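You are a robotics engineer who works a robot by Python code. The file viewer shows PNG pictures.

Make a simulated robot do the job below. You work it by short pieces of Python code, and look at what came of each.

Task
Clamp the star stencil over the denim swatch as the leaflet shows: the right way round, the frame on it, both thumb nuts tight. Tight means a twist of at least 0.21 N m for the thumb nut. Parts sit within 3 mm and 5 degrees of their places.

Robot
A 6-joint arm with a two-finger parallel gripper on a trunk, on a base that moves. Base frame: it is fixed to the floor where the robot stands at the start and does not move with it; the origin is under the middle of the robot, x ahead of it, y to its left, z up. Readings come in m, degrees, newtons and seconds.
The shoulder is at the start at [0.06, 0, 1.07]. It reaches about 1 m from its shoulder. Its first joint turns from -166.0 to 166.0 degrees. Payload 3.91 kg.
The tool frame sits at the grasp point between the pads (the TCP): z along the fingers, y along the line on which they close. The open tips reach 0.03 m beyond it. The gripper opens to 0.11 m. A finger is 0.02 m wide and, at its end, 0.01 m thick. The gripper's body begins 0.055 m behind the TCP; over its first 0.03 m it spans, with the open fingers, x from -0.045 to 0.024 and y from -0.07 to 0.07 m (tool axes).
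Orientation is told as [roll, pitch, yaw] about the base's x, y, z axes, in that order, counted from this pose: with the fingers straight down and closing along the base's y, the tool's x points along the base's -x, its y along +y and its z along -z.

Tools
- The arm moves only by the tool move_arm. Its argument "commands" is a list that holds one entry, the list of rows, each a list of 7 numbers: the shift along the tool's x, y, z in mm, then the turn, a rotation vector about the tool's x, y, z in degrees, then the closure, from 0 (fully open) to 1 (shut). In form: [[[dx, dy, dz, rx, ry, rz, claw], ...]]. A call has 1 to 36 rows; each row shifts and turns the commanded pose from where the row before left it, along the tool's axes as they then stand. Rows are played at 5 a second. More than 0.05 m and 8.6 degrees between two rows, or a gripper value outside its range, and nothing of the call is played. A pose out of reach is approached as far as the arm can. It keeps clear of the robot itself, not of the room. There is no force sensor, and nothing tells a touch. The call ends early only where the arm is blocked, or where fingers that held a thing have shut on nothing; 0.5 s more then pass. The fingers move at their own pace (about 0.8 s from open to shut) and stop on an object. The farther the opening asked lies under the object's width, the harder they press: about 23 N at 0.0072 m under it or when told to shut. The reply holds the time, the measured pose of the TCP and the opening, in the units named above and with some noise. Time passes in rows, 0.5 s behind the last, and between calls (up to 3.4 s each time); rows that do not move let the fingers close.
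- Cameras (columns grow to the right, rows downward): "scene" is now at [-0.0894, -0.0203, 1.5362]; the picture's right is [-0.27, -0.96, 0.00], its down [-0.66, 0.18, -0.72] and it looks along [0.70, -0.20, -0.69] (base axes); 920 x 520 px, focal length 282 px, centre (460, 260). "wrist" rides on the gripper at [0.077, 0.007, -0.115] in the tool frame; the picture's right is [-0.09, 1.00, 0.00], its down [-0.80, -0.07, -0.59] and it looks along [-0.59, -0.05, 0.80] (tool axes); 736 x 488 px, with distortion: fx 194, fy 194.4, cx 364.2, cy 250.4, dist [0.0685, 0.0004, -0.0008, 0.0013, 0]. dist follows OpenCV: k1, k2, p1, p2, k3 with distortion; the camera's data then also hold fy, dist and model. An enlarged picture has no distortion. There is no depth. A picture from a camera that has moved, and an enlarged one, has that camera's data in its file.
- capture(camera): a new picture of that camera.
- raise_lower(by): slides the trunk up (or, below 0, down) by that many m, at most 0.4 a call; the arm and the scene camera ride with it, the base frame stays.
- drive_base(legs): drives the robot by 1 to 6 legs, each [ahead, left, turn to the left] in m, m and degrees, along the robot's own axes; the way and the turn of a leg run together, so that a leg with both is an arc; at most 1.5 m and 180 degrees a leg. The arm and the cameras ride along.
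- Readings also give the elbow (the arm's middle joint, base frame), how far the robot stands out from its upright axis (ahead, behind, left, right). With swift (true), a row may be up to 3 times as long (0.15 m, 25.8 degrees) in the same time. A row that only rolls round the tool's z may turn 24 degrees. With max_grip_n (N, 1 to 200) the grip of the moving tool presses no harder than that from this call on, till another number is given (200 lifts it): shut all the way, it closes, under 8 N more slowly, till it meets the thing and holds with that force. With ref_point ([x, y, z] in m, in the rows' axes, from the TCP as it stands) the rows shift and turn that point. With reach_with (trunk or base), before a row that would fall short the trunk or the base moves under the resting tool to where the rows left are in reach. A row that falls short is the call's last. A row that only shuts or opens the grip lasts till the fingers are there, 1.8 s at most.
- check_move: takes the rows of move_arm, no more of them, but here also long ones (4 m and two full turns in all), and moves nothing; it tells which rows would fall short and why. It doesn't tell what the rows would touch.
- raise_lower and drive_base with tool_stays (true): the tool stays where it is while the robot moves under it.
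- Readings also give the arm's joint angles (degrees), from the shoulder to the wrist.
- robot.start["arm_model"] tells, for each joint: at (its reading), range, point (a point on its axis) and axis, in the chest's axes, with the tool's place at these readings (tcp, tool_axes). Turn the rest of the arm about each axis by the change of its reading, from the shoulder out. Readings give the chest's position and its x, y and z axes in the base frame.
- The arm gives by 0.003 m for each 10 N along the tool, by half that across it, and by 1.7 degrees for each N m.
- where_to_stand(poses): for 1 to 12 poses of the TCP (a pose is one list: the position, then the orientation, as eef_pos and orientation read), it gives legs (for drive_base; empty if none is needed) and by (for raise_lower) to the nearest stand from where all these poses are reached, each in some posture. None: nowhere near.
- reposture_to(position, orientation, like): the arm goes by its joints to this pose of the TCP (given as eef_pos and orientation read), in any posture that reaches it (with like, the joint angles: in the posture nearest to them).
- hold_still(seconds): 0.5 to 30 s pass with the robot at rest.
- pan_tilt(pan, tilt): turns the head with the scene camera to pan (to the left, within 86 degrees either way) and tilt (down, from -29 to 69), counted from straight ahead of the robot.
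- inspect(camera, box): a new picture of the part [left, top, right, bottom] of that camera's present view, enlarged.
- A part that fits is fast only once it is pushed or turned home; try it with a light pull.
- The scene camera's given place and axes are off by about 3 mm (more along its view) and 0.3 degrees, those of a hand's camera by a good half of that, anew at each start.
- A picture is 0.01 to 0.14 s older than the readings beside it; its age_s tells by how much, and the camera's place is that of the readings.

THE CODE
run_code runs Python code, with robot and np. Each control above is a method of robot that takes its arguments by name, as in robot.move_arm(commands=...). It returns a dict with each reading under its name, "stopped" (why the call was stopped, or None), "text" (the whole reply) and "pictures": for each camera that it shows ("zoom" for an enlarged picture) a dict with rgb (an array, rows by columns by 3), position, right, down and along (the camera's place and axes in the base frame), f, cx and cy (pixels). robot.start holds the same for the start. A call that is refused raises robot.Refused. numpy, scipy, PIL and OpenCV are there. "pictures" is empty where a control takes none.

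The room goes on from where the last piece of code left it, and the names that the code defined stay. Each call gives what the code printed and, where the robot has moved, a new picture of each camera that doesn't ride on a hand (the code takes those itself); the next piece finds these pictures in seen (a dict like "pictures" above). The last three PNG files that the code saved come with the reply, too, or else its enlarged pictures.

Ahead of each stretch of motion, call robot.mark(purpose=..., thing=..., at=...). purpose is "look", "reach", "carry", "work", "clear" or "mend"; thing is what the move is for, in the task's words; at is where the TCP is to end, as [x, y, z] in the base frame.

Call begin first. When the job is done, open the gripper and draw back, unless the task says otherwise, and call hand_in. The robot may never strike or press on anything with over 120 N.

Request:
begin()

```text
The code runs in /workdir/runs/start0.
time: 0.0
eef_pos: [0.4761, 0.3277, 1.0542]
orientation: [-0.2, 0.0, -0.6]
gripper_width: 0.1098
joint angles: [-45.2, 36.1, 0.0, 77.0, 0.0, 66.9, 45.8]
elbow: [0.2087, 0.1522, 1.448]
trunk travel left (down, up): [-0.485, 0.055]
robot x, y, heading: [-0.0033, 0.0013, -0.1]
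stands out: [0.528, 0.28, 0.429, 0.28]
chest position: [0.0009, 0.0015, 1.0708]
chest axes: [[1.0, 0.0, -0.0008], [0.0, 1.0, -0.0012], [0.0008, 0.0012, 1.0]]
head pan, tilt: [-15.6, 43.5]
at 0 s; pictures: scene
```

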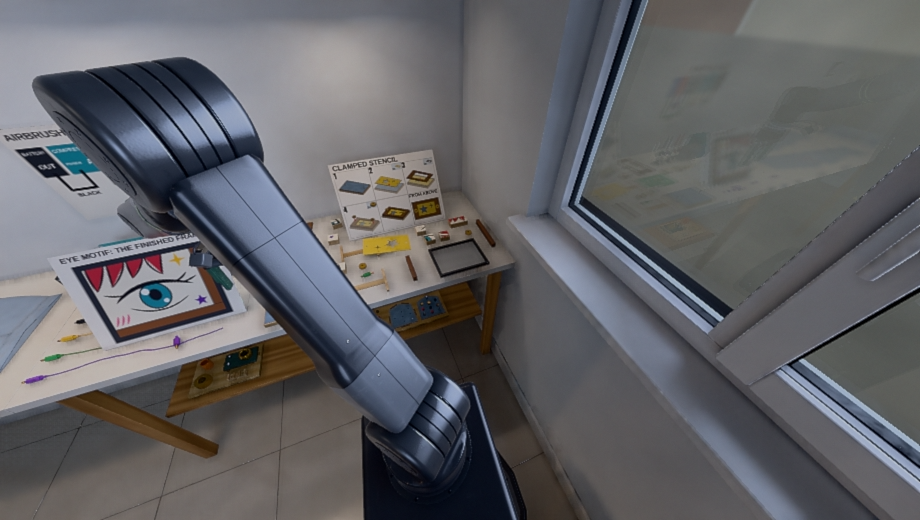

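```python
from PIL import Image
import json
print({k:v for k,v in robot.start.items() if k not in('pictures','text')})
r=robot.inspect(camera="scene",box=[320,140,460,245])
Image.fromarray(r['pictures']['zoom']['rgb']).save('a.png')
r=robot.inspect(camera="scene",box=[300,200,520,320])
Image.fromarray(r['pictures']['zoom']['rgb']).save('b.png')
r=robot.capture(camera="wrist")
Image.fromarray(r['pictures']['wrist']['rgb']).save('c.png')
print(r['text'])
print({k:v for k,v in r['pictures']['wrist'].items() if k!='rgb'})
```

```text
{'stopped': None, 'time': 0.0, 'eef_pos': [0.4761, 0.3277, 1.0542], 'orientation': [-0.2, 0.0, -0.6], 'gripper_width': 0.1098, 'joint angles': [-45.2, 36.1, 0.0, 77.0, 0.0, 66.9, 45.8], 'elbow': [0.2087, 0.1522, 1.448], 'trunk travel left (down, up)': [-0.485, 0.055], 'robot x, y, heading': [-0.0033, 0.0013, -0.1], 'stands out': [0.528, 0.28, 0.429, 0.28], 'chest position': [0.0009, 0.0015, 1.0708], 'chest axes': [[1.0, 0.0, -0.0008], [0.0, 1.0, -0.0012], [0.0008, 0.0012, 1.0]], 'head pan, tilt': [-15.6, 43.5], 'arm_model': {'at': [-45.19, 36.14, 0.0, 76.96, 0.01, 66.89, 45.81], 'range': [[-164.0, 164.0], [-84.0, 118.0], [0.0, 0.0], [2.0, 152.0], [-164.0, 164.0], [-115.0, 115.0], [-172.0, 172.0]], 'point': [[0.0593, -0.0011, -0.1798], [0.0591, -0.0013, 0.0002], [0.1127, 0.0526, 0.1045], [0.2091, 0.1495, 0.3772], [0.27, 0.2109, 0.2861], [0.475, 0.3249, 0.1904], [0.475, 0.3249, 0.1204]], 'axis': [[0.0008, 0.0012, -1.0], [-0.7094, 0.7048, 0.0003], [0.0, 0.0, 0.0], [-0.7094, 0.7048, 0.0003], [0.6486, 0.653, -0.391], [-0.7094, 0.7048, 0.0004], [0.0008, 0.0013, -1.0]], 'slides': [False, False, False, False, False, False, False], 'tcp': [0.4752, 0.3251, -0.0146], 'tool_axes': [[-0.9999, 0.011, -0.0008], [0.011, 0.9999, 0.0013], [0.0008, 0.0013, -1.0]]}}
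taken
{'position': array([0.4002, 0.3364, 1.1694]), 'right': array([ 0.0985,  0.9951, -0.001 ]), 'down': array([ 0.8008, -0.0787,  0.5938]), 'along': array([ 0.5908, -0.0593, -0.8046]), 'f': 194.0, 'cx': 364.2, 'cy': 250.4, 'fy': 194.4, 'dist': array([ 0.0685,  0.0004, -0.0008,  0.0013,  0.    ]), 'model': 'radial', 'age_s': 0.038}
at 0 s; pictures: a.png, b.png, c.png
```

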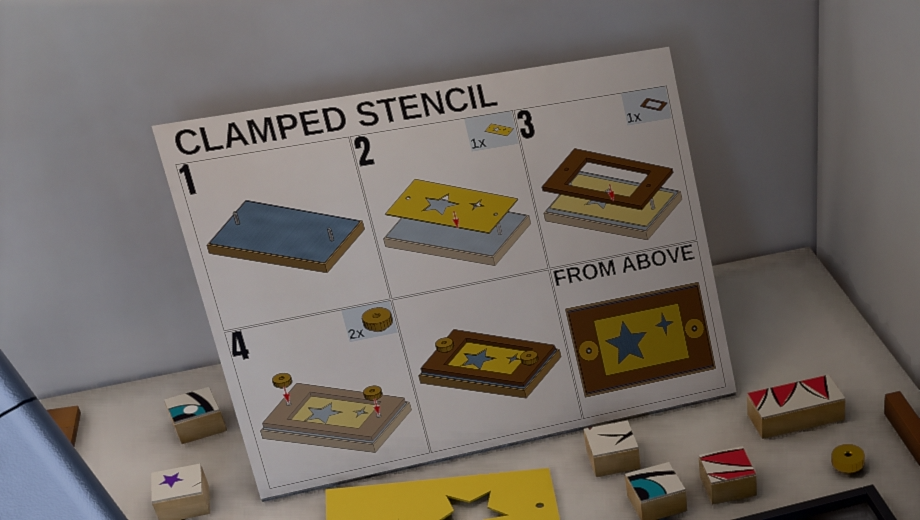

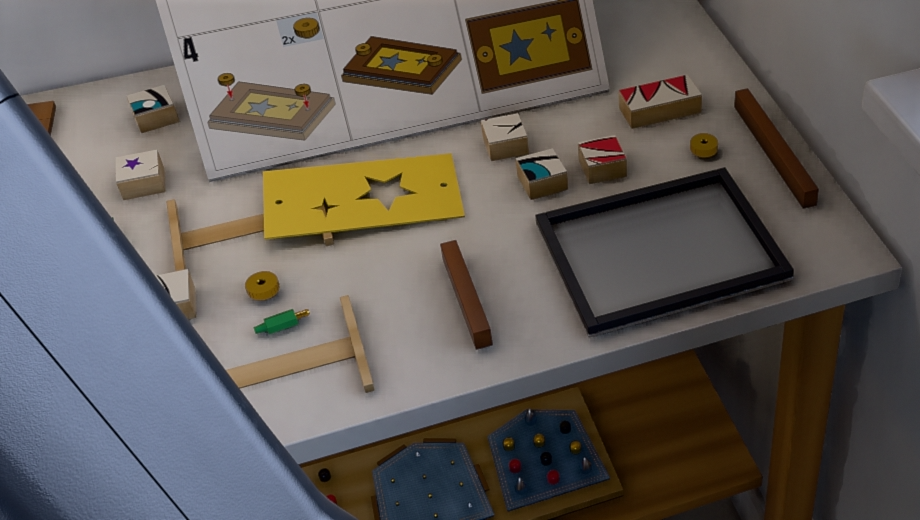

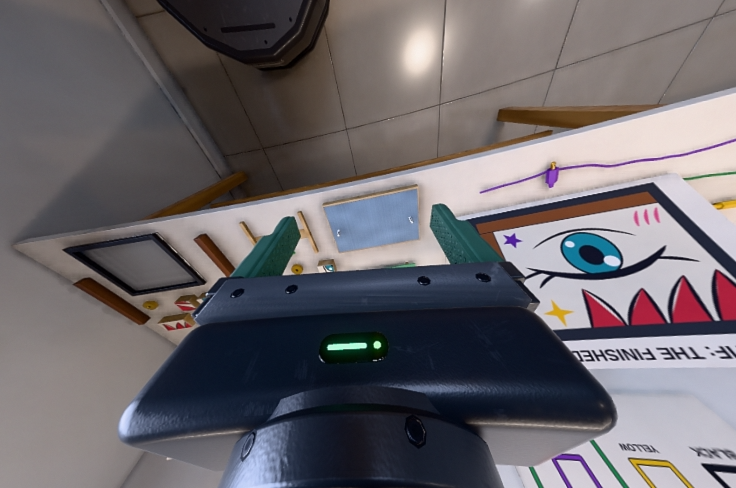

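```python
def zoom(cam,box,fn):
    r=robot.inspect(camera=cam,box=box)
    p=r['pictures']['zoom']
    Image.fromarray(p['rgb']).save(fn)
    return p
p1=zoom('scene',[400,185,450,225],'a.png')
p2=zoom('wrist',[300,170,440,280],'b.png')
p3=zoom('wrist',[130,170,330,340],'c.png')
for p in (p1,p2,p3): print({k:v for k,v in p.items() if k!='rgb'}, p['rgb'].shape)
```

```text
{'position': array([-0.0894, -0.0203,  1.5362]), 'right': array([-0.2689, -0.9632,  0.0014]), 'down': array([-0.6642,  0.1844, -0.7245]), 'along': array([ 0.6976, -0.1957, -0.6893]), 'f': 3667.8, 'cx': 915.0, 'cy': 975.0, 'age_s': 0.038} (520, 920, 3)
{'position': array([0.4002, 0.3364, 1.1694]), 'right': array([ 0.0985,  0.9951, -0.001 ]), 'down': array([ 0.8008, -0.0787,  0.5938]), 'along': array([ 0.5908, -0.0593, -0.8046]), 'f': 868.0, 'cx': 343.1, 'cy': 354.4, 'age_s': 0.038} (486, 736, 3)
{'position': array([0.4002, 0.3364, 1.1694]), 'right': array([ 0.0985,  0.9951, -0.001 ]), 'down': array([ 0.8008, -0.0787,  0.5938]), 'along': array([ 0.5908, -0.0593, -0.8046]), 'f': 564.0, 'cx': 731.7, 'cy': 230.0, 'age_s': 0.038} (486, 736, 3)
at 0 s; pictures: a.png, b.png, c.png
```

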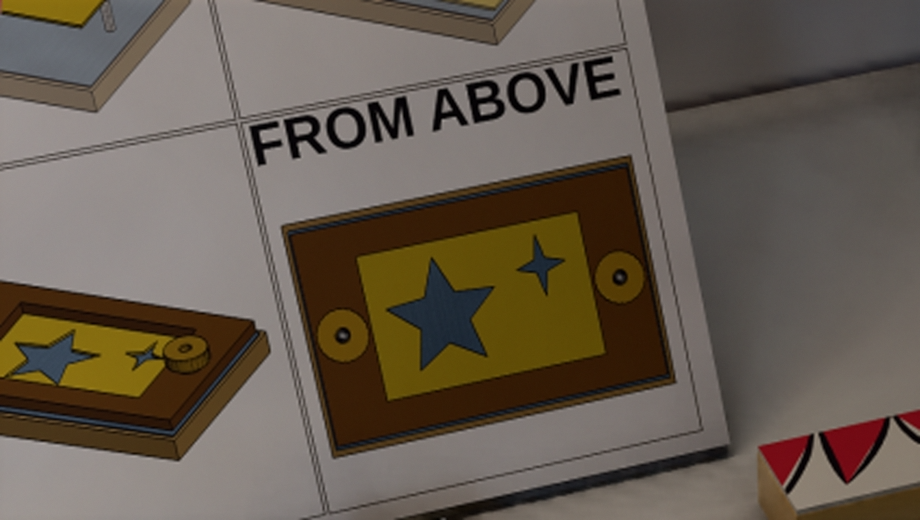

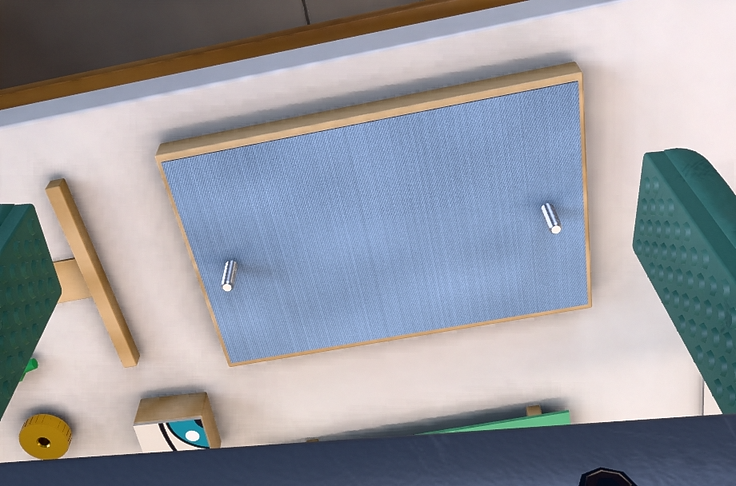

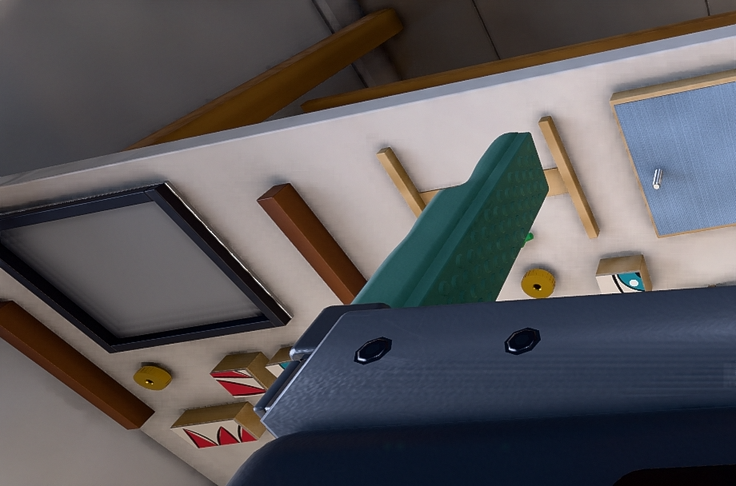

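```python
import cv2
from scipy.spatial.transform import Rotation as Rot
np.set_printoptions(precision=4,suppress=True)
def ray(p,u,v):
    f=p['f']; fy=p.get('fy',f)
    if 'dist' in p and p['dist'] is not None:
        K=np.array([[f,0,p['cx']],[0,fy,p['cy']],[0,0,1.]])
        x,y=cv2.undistortPoints(np.array([[[u,v]]],float),K,np.array(p['dist'],float))[0,0]
    else:
        x=(u-p['cx'])/f; y=(v-p['cy'])/fy
    d=np.array(p['along'])+x*np.array(p['right'])+y*np.array(p['down'])
    return np.array(p['position'],float),d/np.linalg.norm(d)
def onz(p,u,v,z):
    o,d=ray(p,u,v); return o+d*(z-o[2])/d[2]
def tri(*obs):
    A=np.zeros((3,3));b=np.zeros(3);R=[]
    for p,u,v in obs:
        o,d=ray(p,u,v);M=np.eye(3)-np.outer(d,d);A+=M;b+=M@o;R.append((o,M))
    X=np.linalg.solve(A,b)
    return X,[float(np.linalg.norm(M@(X-o))) for o,M in R]
def proj(p,X):
    X=np.atleast_2d(X)-np.array(p['position'])
    c=np.stack([X@np.array(p['right']),X@np.array(p['down']),X@np.array(p['along'])],1)
    f=p['f']; fy=p.get('fy',f)
    if 'dist' in p and p['dist'] is not None:
        K=np.array([[f,0,p['cx']],[0,fy,p['cy']],[0,0,1.]])
        return cv2.projectPoints(c,np.zeros(3),np.zeros(3),K,np.array(p['dist'],float))[0][:,0]
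    return np.stack([p['cx']+f*c[:,0]/c[:,2],p['cy']+fy*c[:,1]/c[:,2]],1)
s1=zoom('scene',[300,200,520,320],'s1.png')
print(tri((s1,262,282),(p3,537,286)))
print(tri((s1,704,142),(p3,149,381)))
print(tri((s1,367,387),(p3,384,150)))
print(tri((s1,590,329),(p3,164,184)))
print(tri((s1,725,169),(p3,110,352)))
s2=zoom('scene',[340,225,430,280],'a.png')
s3=zoom('scene',[240,290,330,345],'b.png')
s4=zoom('scene',[270,200,360,255],'c.png')
```

```text
(array([0.7249, 0.1277, 0.795 ]), [0.003921663606586696, 0.003921663606586547])
(array([ 0.8125, -0.3102,  0.7962]), [0.0033545998491800095, 0.003354599849179866])
(array([0.5824, 0.0498, 0.7888]), [0.003809370988751383, 0.0038093709887513354])
(array([ 0.5963, -0.1415,  0.7878]), [0.004987836063556521, 0.004987836063556498])
(array([ 0.7676, -0.3182,  0.7951]), [0.002851805322026772, 0.0028518053220269656])
at 0 s; pictures: a.png, b.png, c.png
```

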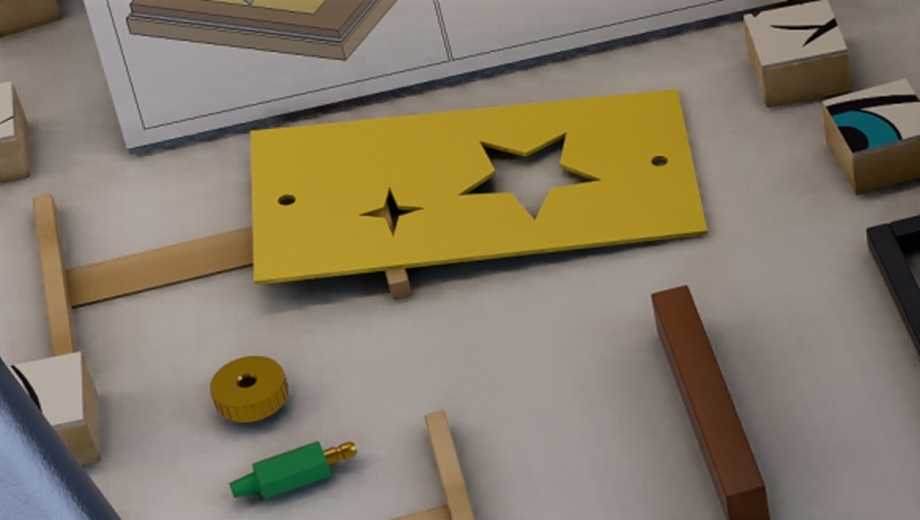

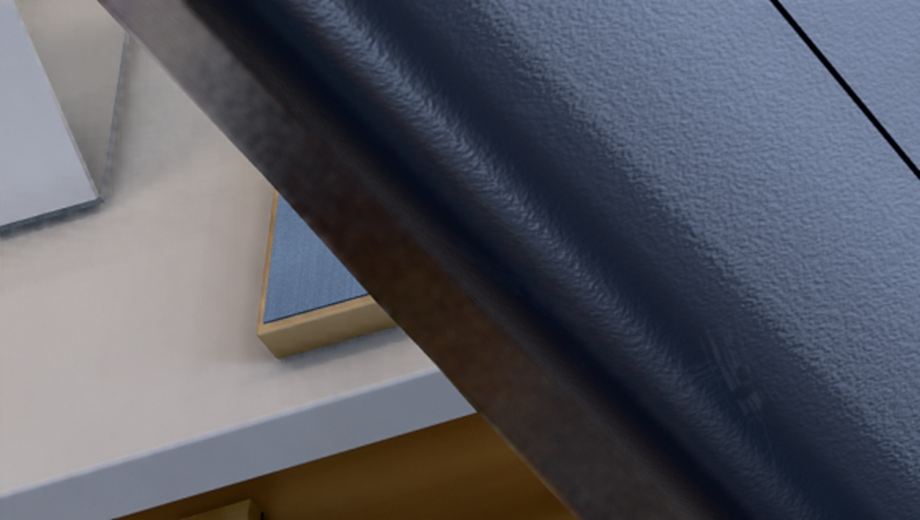

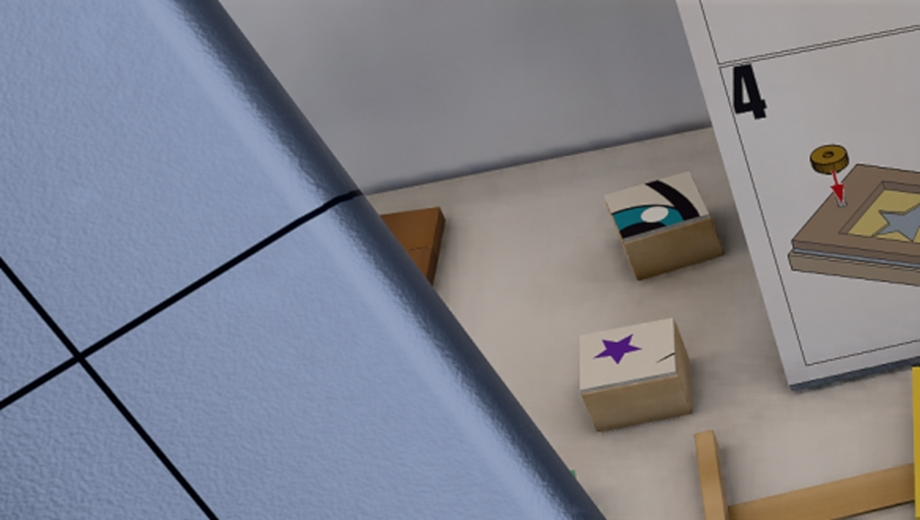

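```python
from PIL import ImageDraw
def topdown(p,z,xr,yr,res=0.0005,grid=0.05,fn=None):
    # picture: up = +x, right = -y
    xs=np.arange(xr[1],xr[0],-res); ys=np.arange(yr[1],yr[0],-res)
    X,Y=np.meshgrid(xs,ys,indexing='ij')
    P=np.stack([X.ravel(),Y.ravel(),np.full(X.size,z)],1)
    uv=proj(p,P).reshape(X.shape+(2,)).astype(np.float32)
    im=cv2.remap(np.ascontiguousarray(p['rgb']),uv[...,0],uv[...,1],cv2.INTER_CUBIC)
    I=Image.fromarray(im);d=ImageDraw.Draw(I)
    if grid:
        for x in np.arange(np.ceil(xr[0]/grid)*grid,xr[1],grid):
            r=(xr[1]-x)/res; d.line([(0,r),(8,r)],fill=(255,0,0)); d.text((10,r-5),'%.3f'%x,fill=(255,0,0))
            for y in np.arange(np.ceil(yr[0]/grid)*grid,yr[1],grid):
                c=(yr[1]-y)/res; d.line([(c-2,r),(c+2,r)],fill=(255,0,0)); d.line([(c,r-2),(c,r+2)],fill=(255,0,0))
        for y in np.arange(np.ceil(yr[0]/grid)*grid,yr[1],grid):
            c=(yr[1]-y)/res; d.line([(c,0),(c,8)],fill=(255,0,0)); d.text((c-12,10),'%.3f'%y,fill=(255,0,0))
    if fn: I.save(fn)
    return I
s5=zoom('scene',[240,180,520,350],'s5.png')
topdown(s5,0.79,(0.48,1.1),(-0.45,0.5),res=0.0008,fn='a.png')
w=robot.capture(camera='wrist')['pictures']['wrist']
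topdown(w,0.79,(0.48,1.1),(-0.45,0.5),res=0.0008,fn='b.png')
for uv in [(251,130),(678,90),(706,232),(255,281),(287,200),(660,161)]:
    print(uv,onz(s2,*uv,0.785),onz(s2,*uv,0.80))
for uv in [(156,157),(582,72),(591,306),(231,366),(231,264),(546,208)]:
    print(uv,onz(p2,*uv,0.80))
print(tri((s3,258,335),(p2,582,72)))
```

```text
(251, 130) [0.9042 0.1239 0.785 ] [0.8843 0.121  0.8   ]
(678, 90) [ 0.882  -0.0625  0.785 ] [ 0.8626 -0.0616  0.8   ]
(706, 232) [ 0.7822 -0.0603  0.785 ] [ 0.7648 -0.0595  0.8   ]
(255, 281) [0.8017 0.1251 0.785 ] [0.7839 0.1222 0.8   ]
(287, 200) [0.8512 0.1103 0.785 ] [0.8324 0.1077 0.8   ]
(660, 161) [ 0.8344 -0.0479  0.785 ] [ 0.8159 -0.0473  0.8   ]
(156, 157) [0.5526 0.2358 0.8   ]
(582, 72) [0.5325 0.4253 0.8   ]
(591, 306) [0.6533 0.4375 0.8   ]
(231, 366) [0.6733 0.2488 0.8   ]
(231, 264) [0.6111 0.2598 0.8   ]
(546, 208) [0.5956 0.4126 0.8   ]
(array([0.5321, 0.4224, 0.8046]), [0.0021674000467008596, 0.002167400046700773])
at 0 s; pictures: s5.png, a.png, b.png
```

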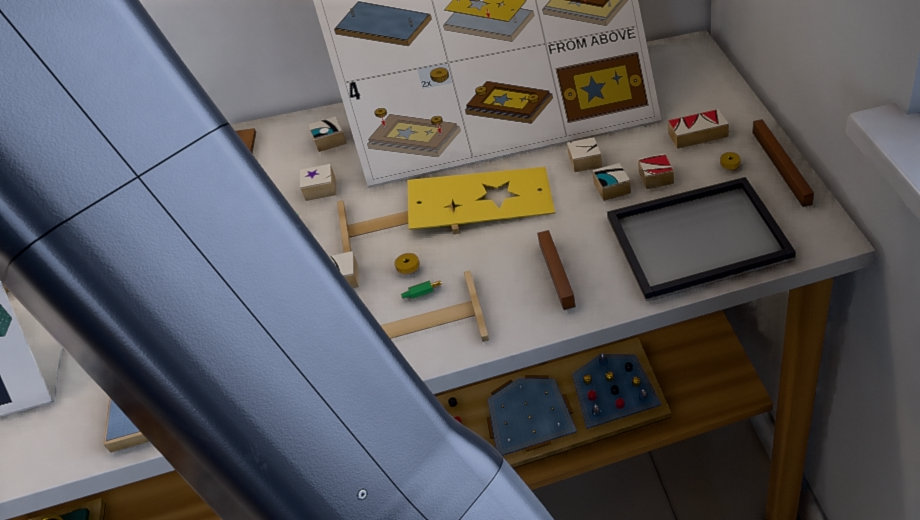

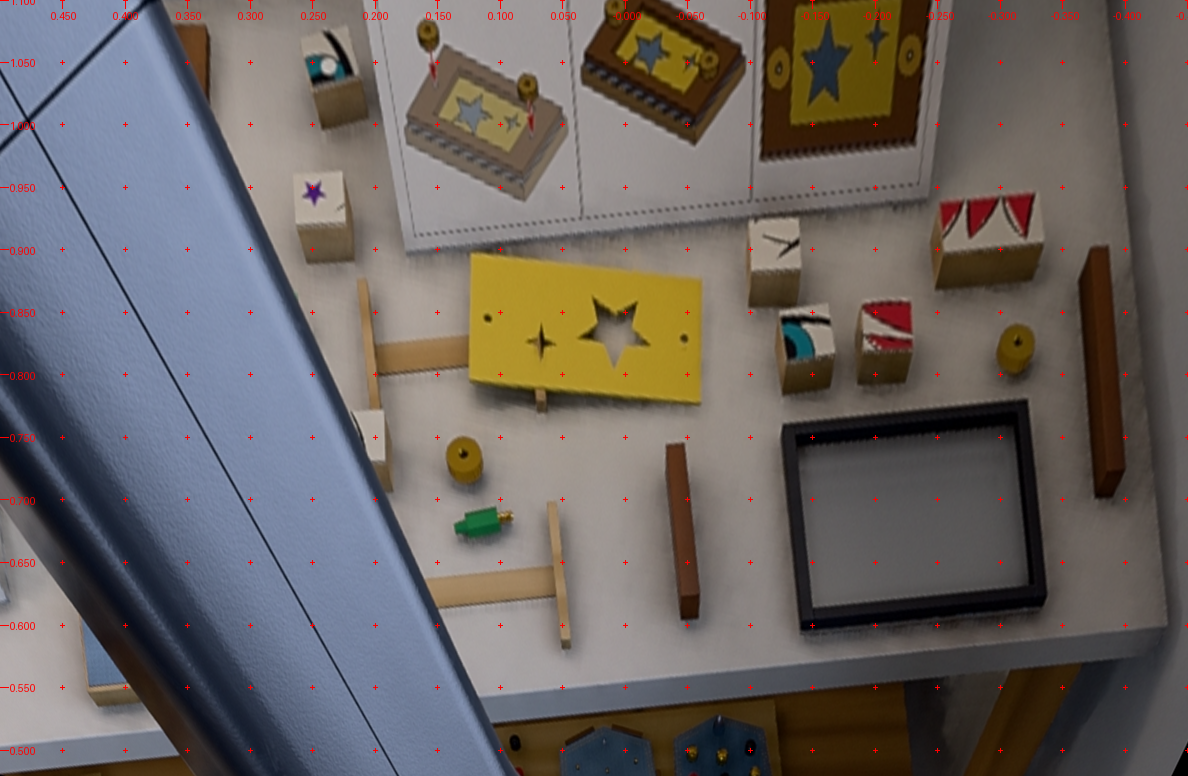

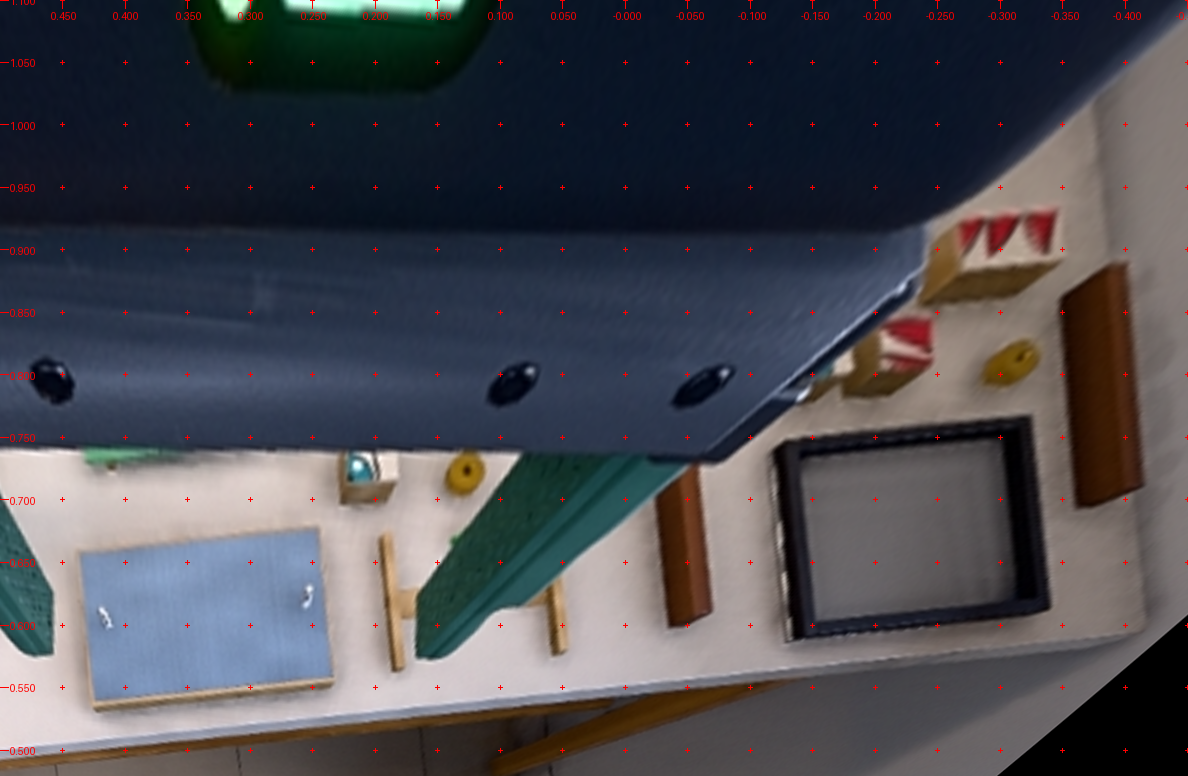

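```python
from scipy.optimize import least_squares
AM=robot.start['arm_model']
R0=np.array([[-1,0,0],[0,1,0],[0,0,-1.]]).T
def o2R(o): return Rot.from_euler('xyz',o,degrees=True).as_matrix()@R0
def R2o(R): return Rot.from_matrix(R@R0.T).as_euler('xyz',degrees=True)
def fk(q):
    Rm=np.eye(3);t=np.zeros(3);pts=[]
    for i in range(7):
        a=np.array(AM['axis'][i]);p=np.array(AM['point'][i])
        pts.append(Rm@p+t)
        if np.linalg.norm(a)<.5: continue
        Ri=Rot.from_rotvec(a/np.linalg.norm(a)*np.radians(q[i]-AM['at'][i])).as_matrix()
        t=Rm@(p-Ri@p)+t; Rm=Rm@Ri
    return Rm@np.array(AM['tcp'])+t, Rm@np.array(AM['tool_axes']).T, np.array(pts)
def ik(P,R,chest,hd=0,q0=None):
    C=Rot.from_euler('z',hd,degrees=True).as_matrix()
    Pc=C.T@(np.array(P)-chest);Rc=C.T@R
    idx=[0,1,3,4,5,6]
    q0=np.array(AM['at'] if q0 is None else q0,float)
    lo=np.array(AM['range'])[idx,0];hi=np.array(AM['range'])[idx,1]
    def f(x):
        q=np.zeros(7);q[idx]=x
        p,r,_=fk(q)
        return np.r_[p-Pc,0.3*Rot.from_matrix(r@Rc.T).as_rotvec()]
    s=least_squares(f,np.clip(q0[idx],lo+.1,hi-.1),bounds=(lo,hi))
    q=np.zeros(7);q[idx]=s.x
    return q,np.linalg.norm(s.fun)
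print(o2R(robot.start['orientation']))
topdown(w,0.0,(-0.1,1.1),(-0.7,0.9),res=0.002,grid=0.1,fn='a.png')
sc=robot.capture(camera='scene')['pictures']['scene']
zoom('scene',[150,270,560,520],'b.png')
zoom('scene',[100,190,260,290],'c.png')
for ch in [(0.2,0.15,1.07),(0.22,0.2,1.07),(0.22,0.3,1.07)]:
    for P,y in [((0.83,0.03,0.815),90),((0.83,0.03,0.815),-90),((0.6,0.336,0.83),96),((0.6,0.336,0.83),-84),((0.97,0.42,0.81),96),((0.81,-0.31,0.81),96),((0.72,0.13,0.81),6)]:
        q,e=ik(P,o2R([0,0,y]),np.array(ch)); print(ch,P,y,q.round(0),round(e,4))
```

```text
[[-0.9999  0.0105 -0.    ]
 [ 0.0105  0.9999 -0.0035]
 [ 0.     -0.0035 -1.    ]]
(0.2, 0.15, 1.07) (0.83, 0.03, 0.815) 90 [  5.  63.   0.  72.  -0.  45. -95.] 0.0
(0.2, 0.15, 1.07) (0.83, 0.03, 0.815) -90 [ 5. 63.  0. 72. -0. 45. 85.] 0.0
(0.2, 0.15, 1.07) (0.6, 0.336, 0.83) 96 [-38.  50.   0. 108.  -0.  22. -58.] 0.0
(0.2, 0.15, 1.07) (0.6, 0.336, 0.83) -84 [-38.  50.   0. 108.  -0.  22. 122.] 0.0
(0.2, 0.15, 1.07) (0.97, 0.42, 0.81) 96 [-26.  85.   0.  20.  -0.  75. -70.] 0.0
(0.2, 0.15, 1.07) (0.81, -0.31, 0.81) 96 [  35.   77.    0.   38.   -0.   65. -131.] 0.0
(0.2, 0.15, 1.07) (0.72, 0.13, 0.81) 6 [-6. 56.  0. 96. -0. 29. -0.] 0.0
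(0.22, 0.2, 1.07) (0.83, 0.03, 0.815) 90 [  11.   62.    0.   74.   -0.   44. -100.] 0.0
(0.22, 0.2, 1.07) (0.83, 0.03, 0.815) -90 [11. 62.  0. 74. -0. 44. 80.] 0.0
(0.22, 0.2, 1.07) (0.6, 0.336, 0.83) 96 [-34.  48.   0. 115.  -0.  17. -62.] 0.0
(0.22, 0.2, 1.07) (0.6, 0.336, 0.83) -84 [-34.  48.   0. 115.  -0.  17. 118.] 0.0
(0.22, 0.2, 1.07) (0.97, 0.42, 0.81) 96 [-23.  79.   0.  35.  -0.  67. -73.] 0.0
(0.22, 0.2, 1.07) (0.81, -0.31, 0.81) 96 [  39.   80.    0.   31.   -0.   69. -135.] 0.0
(0.22, 0.2, 1.07) (0.72, 0.13, 0.81) 6 [ 0. 55.  0. 98. -0. 27. -6.] 0.0
(0.22, 0.3, 1.07) (0.83, 0.03, 0.815) 90 [  20.   66.    0.   65.   -0.   49. -110.] 0.0
(0.22, 0.3, 1.07) (0.83, 0.03, 0.815) -90 [20. 66.  0. 66. -0. 49. 70.] 0.0
(0.22, 0.3, 1.07) (0.6, 0.336, 0.83) 96 [-18.  48.   0. 119.  -0.  13. -78.] 0.0
(0.22, 0.3, 1.07) (0.6, 0.336, 0.83) -84 [-18.  48.   0. 119.  -0.  13. 102.] 0.0
(0.22, 0.3, 1.07) (0.97, 0.42, 0.81) 96 [-15.  75.   0.  42.  -0.  62. -81.] 0.0
(0.22, 0.3, 1.07) (0.81, -0.31, 0.81) 96 [  44.   93.    0.    2.   -0.   83. -140.] 0.0156
(0.22, 0.3, 1.07) (0.72, 0.13, 0.81) 6 [ 13.  56.   0.  94.  -0.  30. -19.] 0.0
at 0 s; pictures: a.png, b.png, c.png
```

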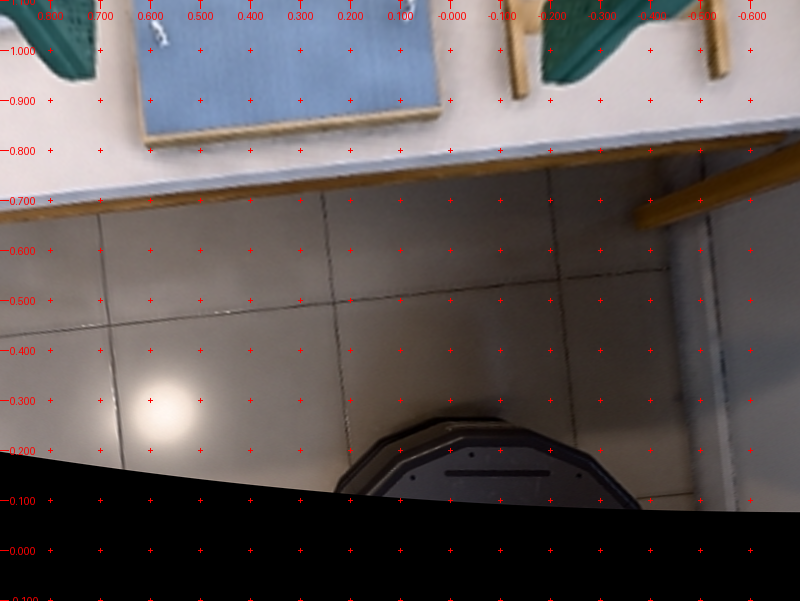

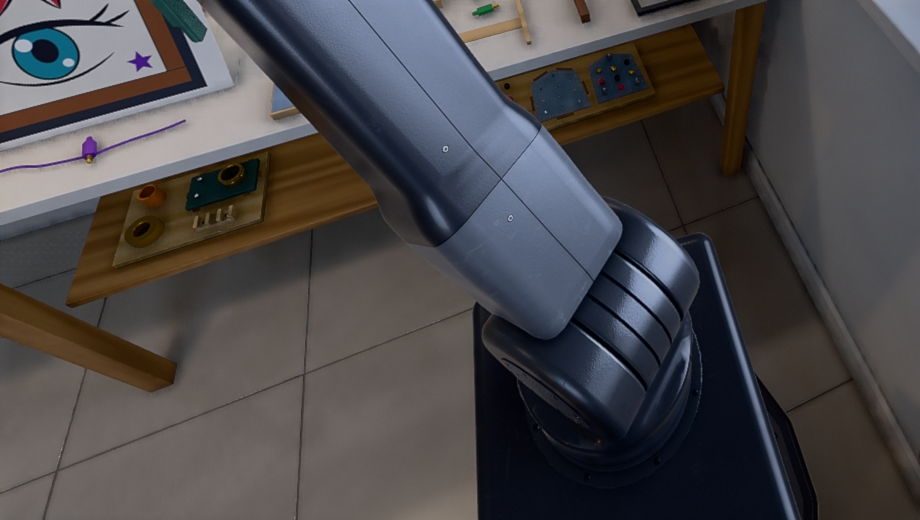

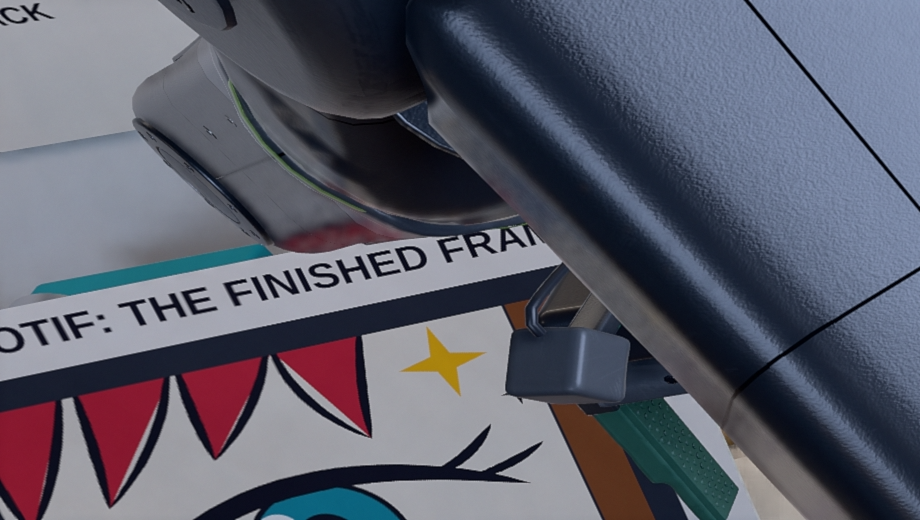

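```python
ZT=0.783
l=zoom('scene',[320,140,460,245],'l.png')
def sign(p,bl,br,tl,tr=None):
    BL=onz(p,*bl,ZT+.002);BR=onz(p,*br,ZT+.002)
    e=(BR-BL);e/=np.linalg.norm(e)
    out=[BL,BR]
    for t,B in((tl,BL),(tr,BR)):
        if t is None: continue
        o,d=ray(p,*t); out.append(o+d*((B-o)@e)/(d@e))
    return np.array(out)
print(sign(l,(260,498),(736,393),(152,126),(668,47)))
print(sign(sc,(104,350),(247,312),(48,259)))
print(onz(sc,363,418,0.89),onz(sc,472,385,0.89))
# gripper outline in tool frame from wrist picture
wt=dict(w); Rt=o2R(robot.start['orientation']); Pt=np.array(robot.start['eef_pos'])
for k in('right','down','along'): wt[k]=Rt.T@w[k]
wt['position']=Rt.T@(w['position']-Pt)
print({k:wt[k] for k in ('position','right','down','along')})
for uv in [(120,430),(617,415),(195,315),(540,305),(291,216),(435,204)]:
    o,d=ray(wt,*uv)
    print(uv,[ (o+d*(x-o[0])/d[0]).round(3) for x in (0.03,0.02,0.01,0.0)])
zoom('scene',[30,220,270,370],'a.png')
```

```text
[[ 0.9068  0.1775  0.785 ]
 [ 0.9468 -0.2431  0.785 ]
 [ 1.0533  0.1914  1.0479]
 [ 1.1003 -0.2285  1.046 ]]
[[0.5826 0.8583 0.785 ]
 [0.6201 0.4953 0.785 ]
 [0.7162 0.8721 1.0284]]
[0.1572 0.1205 0.89  ] [ 0.1612 -0.1194  0.89  ]
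{'position': array([ 0.076 ,  0.0075, -0.1152]), 'right': array([-0.0881,  0.9961, -0.0025]), 'down': array([-0.8016, -0.0724, -0.5936]), 'along': array([-0.5914, -0.0503,  0.8048])}
(120, 430) [array([ 0.03 , -0.041, -0.102]), array([ 0.02 , -0.052, -0.1  ]), array([ 0.01 , -0.063, -0.097]), array([ 0.   , -0.073, -0.094])]
(617, 415) [array([ 0.03 ,  0.044, -0.103]), array([ 0.02 ,  0.053, -0.1  ]), array([ 0.01 ,  0.061, -0.097]), array([ 0.   ,  0.069, -0.094])]
(195, 315) [array([ 0.03 , -0.046, -0.078]), array([ 0.02 , -0.058, -0.07 ]), array([ 0.01 , -0.069, -0.062]), array([ 0.   , -0.081, -0.054])]
(540, 305) [array([ 0.03 ,  0.048, -0.082]), array([ 0.02 ,  0.057, -0.074]), array([ 0.01 ,  0.066, -0.067]), array([ 0.   ,  0.075, -0.06 ])]
(291, 216) [array([ 0.03 , -0.038, -0.015]), array([ 0.02 , -0.047,  0.007]), array([ 0.01 , -0.057,  0.028]), array([ 0.   , -0.067,  0.05 ])]
(435, 204) [array([ 0.03 ,  0.042, -0.015]), array([0.02 , 0.049, 0.006]), array([0.01 , 0.057, 0.028]), array([0.   , 0.064, 0.05 ])]
at 0 s; pictures: l.png, a.png
```

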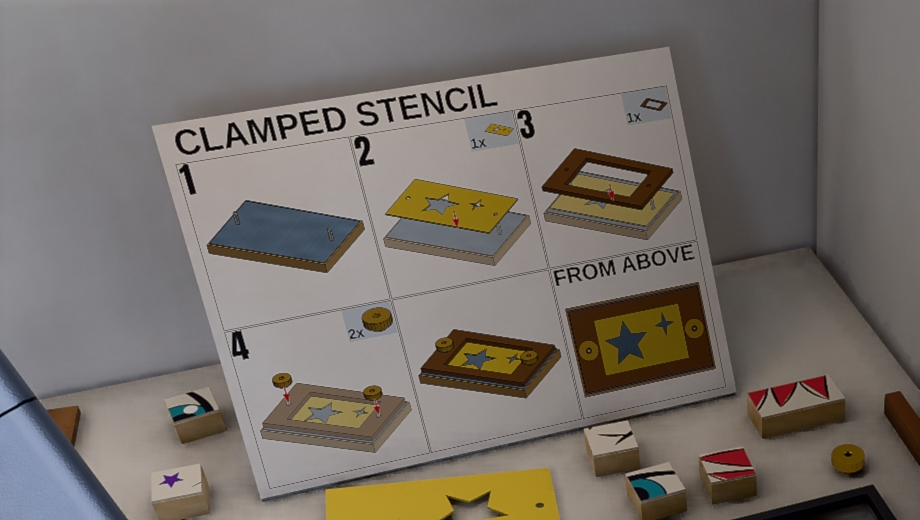

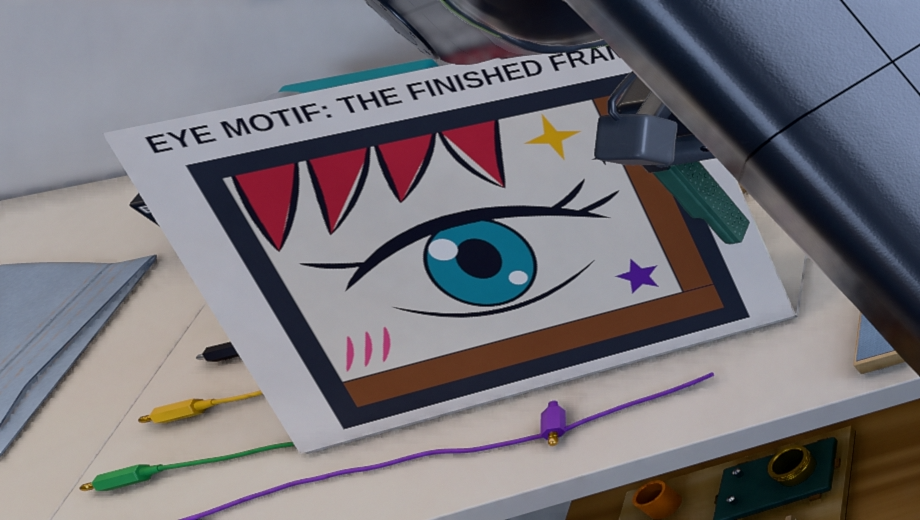

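```python
def show(r):
    print({k:r.get(k) for k in ('stopped','time','eef_pos','orientation','gripper_width','joint angles','robot x, y, heading','chest position')})
for i in range(3):
    r=robot.capture(camera='wrist'); print([k for k in r], r['pictures']['wrist']['position'], r['pictures']['wrist']['along'])
th=np.radians(-55); d=np.array([0.243,0.249])
c,s=np.cos(-th/2),np.sin(-th/2)
v=np.array([[c,-s],[s,c]])@d/(np.sin(th/2)/(th/2))
print(v)
robot.mark(purpose='reach',thing='star stencil',at=[0.782,0.045,1.054])
r=robot.drive_base(legs=[[float(v[0]),float(v[1]),-55]]); show(r)
r=robot.pan_tilt(pan=45,tilt=50); show(r)
```

```text
['stopped', 'text', 'taken', 'pictures'] [0.4002 0.3364 1.1694] [ 0.5908 -0.0593 -0.8046]
['stopped', 'text', 'taken', 'pictures'] [0.4002 0.3364 1.1694] [ 0.5908 -0.0593 -0.8046]
['stopped', 'text', 'taken', 'pictures'] [0.4002 0.3364 1.1694] [ 0.5908 -0.0593 -0.8046]
[0.1045 0.3462]
{'stopped': None, 'time': 3.0, 'eef_pos': [0.7791, 0.024, 1.0552], 'orientation': [-0.1, 0.1, -56.9], 'gripper_width': 0.1098, 'joint angles': [-45.2, 36.1, 0.0, 77.0, 0.0, 67.0, 45.8], 'robot x, y, heading': [0.2392, 0.2415, -56.3], 'chest position': [0.2439, 0.2393, 1.0698]}
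{'stopped': None, 'time': 4.7, 'eef_pos': [0.7809, 0.0235, 1.054], 'orientation': [-0.1, 0.1, -56.9], 'gripper_width': 0.1098, 'joint angles': [-45.2, 36.1, 0.0, 76.9, 0.0, 67.0, 45.9], 'robot x, y, heading': [0.2392, 0.2416, -56.3], 'chest position': [0.2441, 0.2394, 1.0698]}
at 5 s; pictures: scene
```

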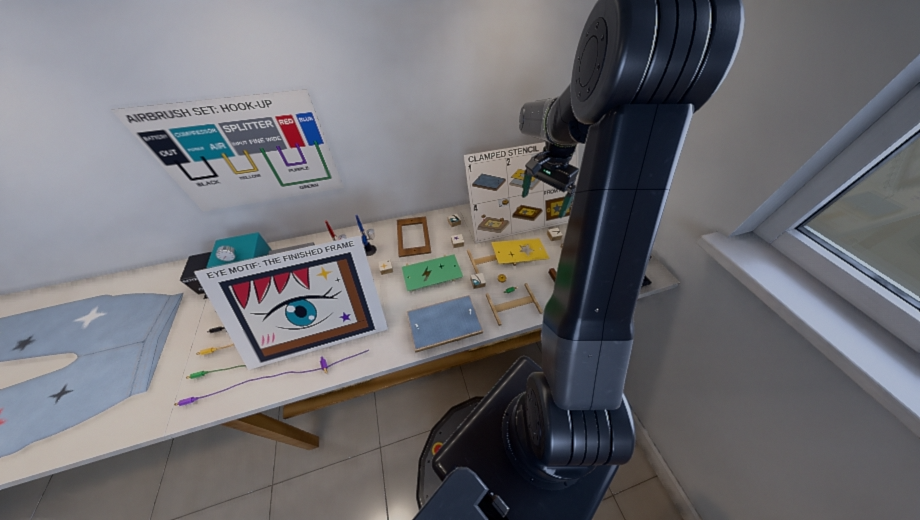

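```python
last=r
B1=zoom('scene',[395,285,505,357],'a.png')
F1=zoom('scene',[365,208,465,264],'b.png')
S1=zoom('scene',[465,228,560,288],'c.png')
for p in (B1,F1,S1): print({k:v for k,v in p.items() if k!='rgb'})
```

```text
{'position': array([0.2258, 0.3654, 1.5271]), 'right': array([-0.1944, -0.9809,  0.0003]), 'down': array([-0.7525,  0.1489, -0.6416]), 'along': array([ 0.6293, -0.1249, -0.7671]), 'f': 2037.6, 'cx': 532.2, 'cy': -180.6, 'age_s': 0.032}
{'position': array([0.2258, 0.3654, 1.5271]), 'right': array([-0.1944, -0.9809,  0.0003]), 'down': array([-0.7525,  0.1489, -0.6416]), 'along': array([ 0.6293, -0.1249, -0.7671]), 'f': 2595.6, 'cx': 874.0, 'cy': 480.8, 'age_s': 0.032}
{'position': array([0.2258, 0.3654, 1.5271]), 'right': array([-0.1944, -0.9809,  0.0003]), 'down': array([-0.7525,  0.1489, -0.6416]), 'along': array([ 0.6293, -0.1249, -0.7671]), 'f': 2445.2, 'cx': 5.0, 'cy': 277.3, 'age_s': 0.032}
at 5 s; pictures: a.png, b.png, c.png
```

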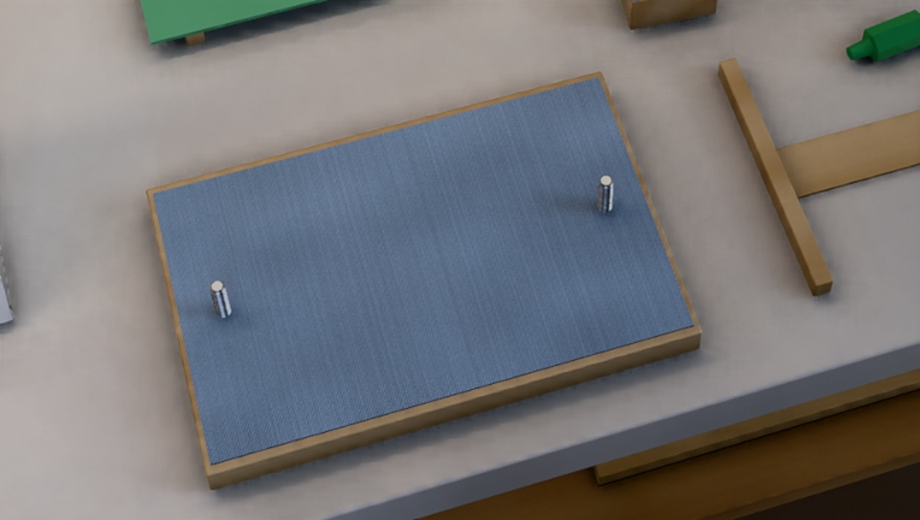

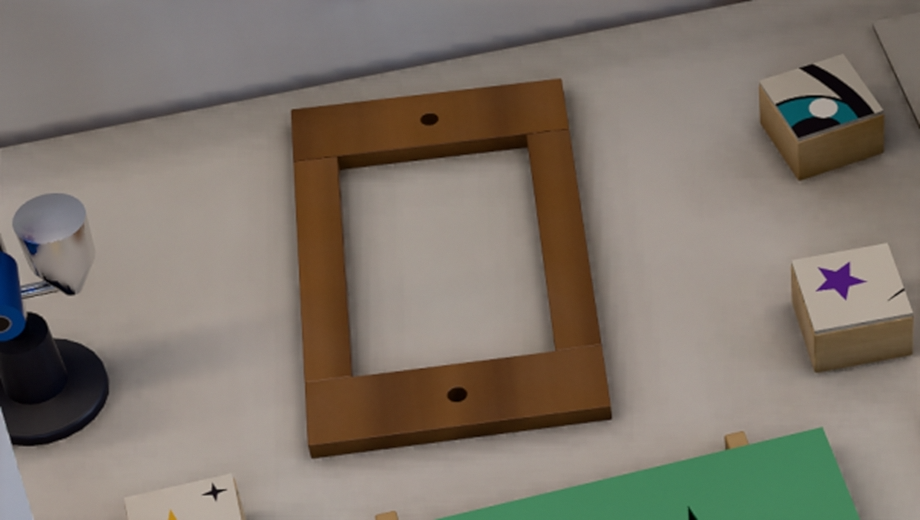

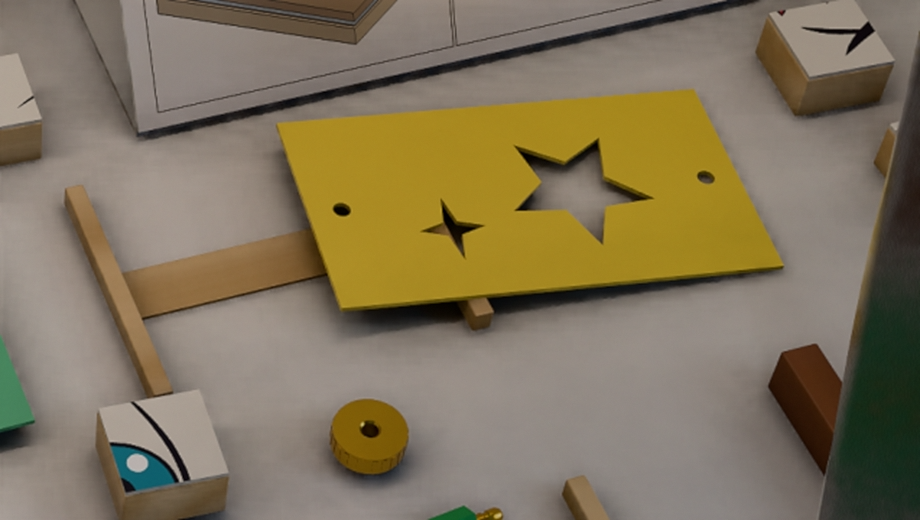

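```python
def cap(cam,fn=None):
    p=robot.capture(camera=cam)['pictures'][cam]
    if fn: Image.fromarray(p['rgb']).save(fn)
    return p
w1=cap('wrist','a.png')
T1=zoom('scene',[340,200,580,360],'t.png')
topdown(T1,0.79,(0.48,1.12),(-0.15,0.6),res=0.0007,fn='b.png')
```

```text
at 5 s; pictures: a.png, t.png, b.png
```

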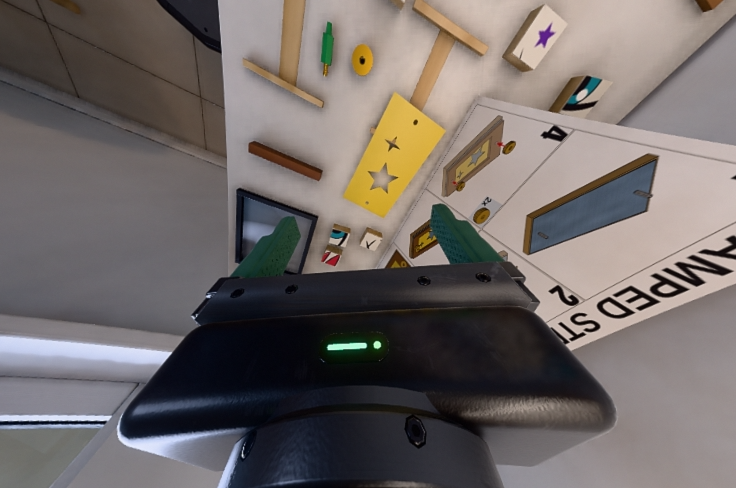

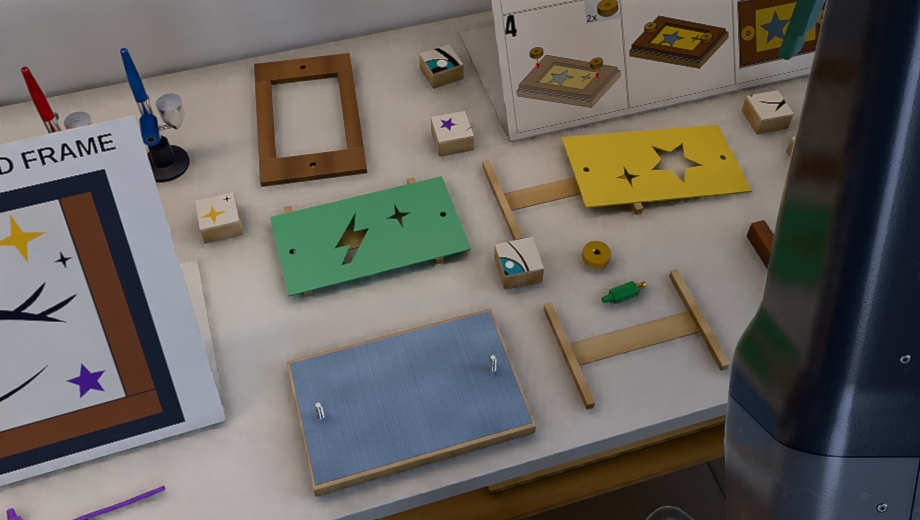

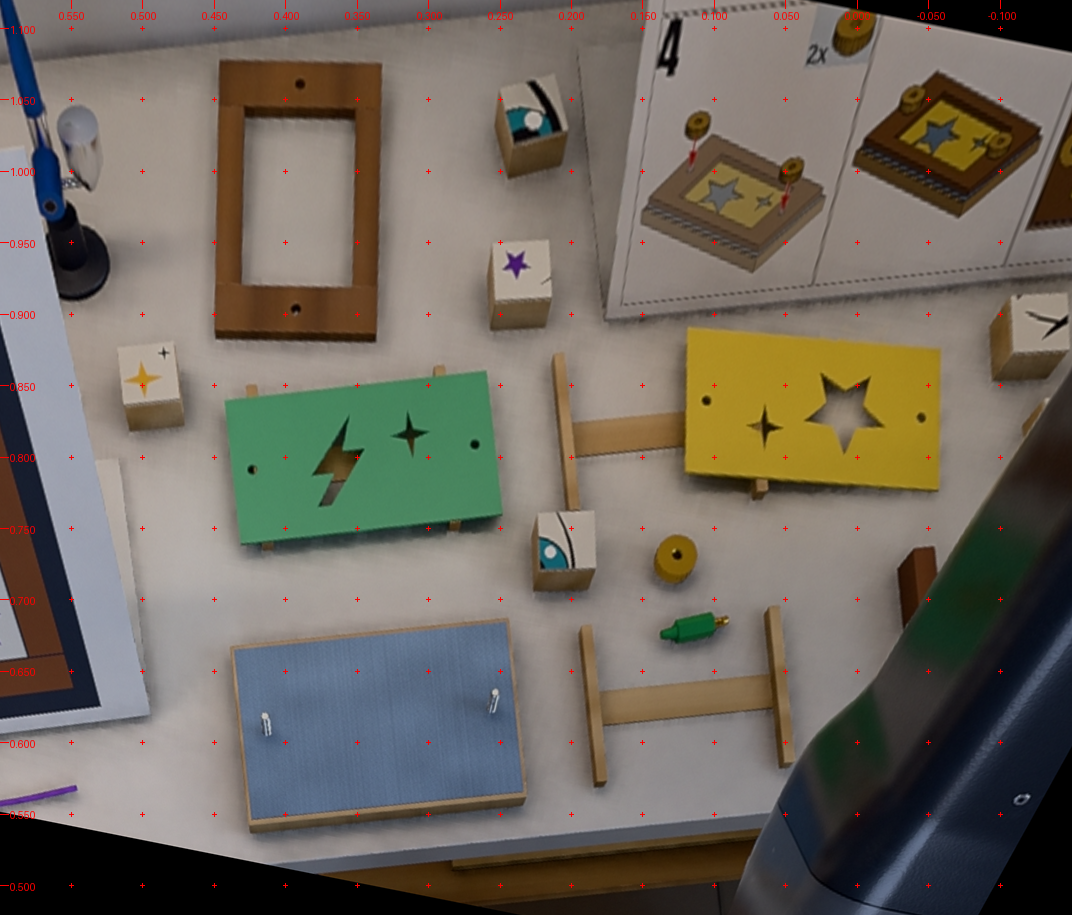

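```python
W1=zoom('wrist',[310,85,480,222],'a.png')
W1b=zoom('wrist',[230,0,500,125],'b.png')
def mount(p,r):
    Rt=o2R(r['orientation']);Pt=np.array(r['eef_pos'])
    return Rt.T@(p['position']-Pt), Rt.T@np.stack([p['right'],p['down'],p['along']],1)
print(mount(w1,last)); print(mount(w,robot.start))
print(last['text'])
```

```text
(array([ 0.0796,  0.0081, -0.1163]), array([[-0.0886, -0.8002, -0.5931],
       [ 0.996 , -0.0706, -0.0536],
       [ 0.001 , -0.5955,  0.8033]]))
(array([ 0.076 ,  0.0075, -0.1152]), array([[-0.0881, -0.8016, -0.5914],
       [ 0.9961, -0.0724, -0.0503],
       [-0.0025, -0.5936,  0.8048]]))
time: 4.7
eef_pos: [0.7809, 0.0235, 1.054]
orientation: [-0.1, 0.1, -56.9]
gripper_width: 0.1098
joint angles: [-45.2, 36.1, 0.0, 76.9, 0.0, 67.0, 45.9]
elbow: [0.4835, 0.1481, 1.4487]
trunk travel left (down, up): [-0.485, 0.055]
robot x, y, heading: [0.2392, 0.2416, -56.3]
stands out: [0.527, 0.28, 0.43, 0.28]
chest position: [0.2441, 0.2394, 1.0698]
chest axes: [[0.5551, -0.8318, -0.0008], [0.8318, 0.5551, -0.0012], [0.0015, 0.0, 1.0]]
head pan, tilt: [45.1, 50.0]
at 5 s; pictures: a.png, b.png
```

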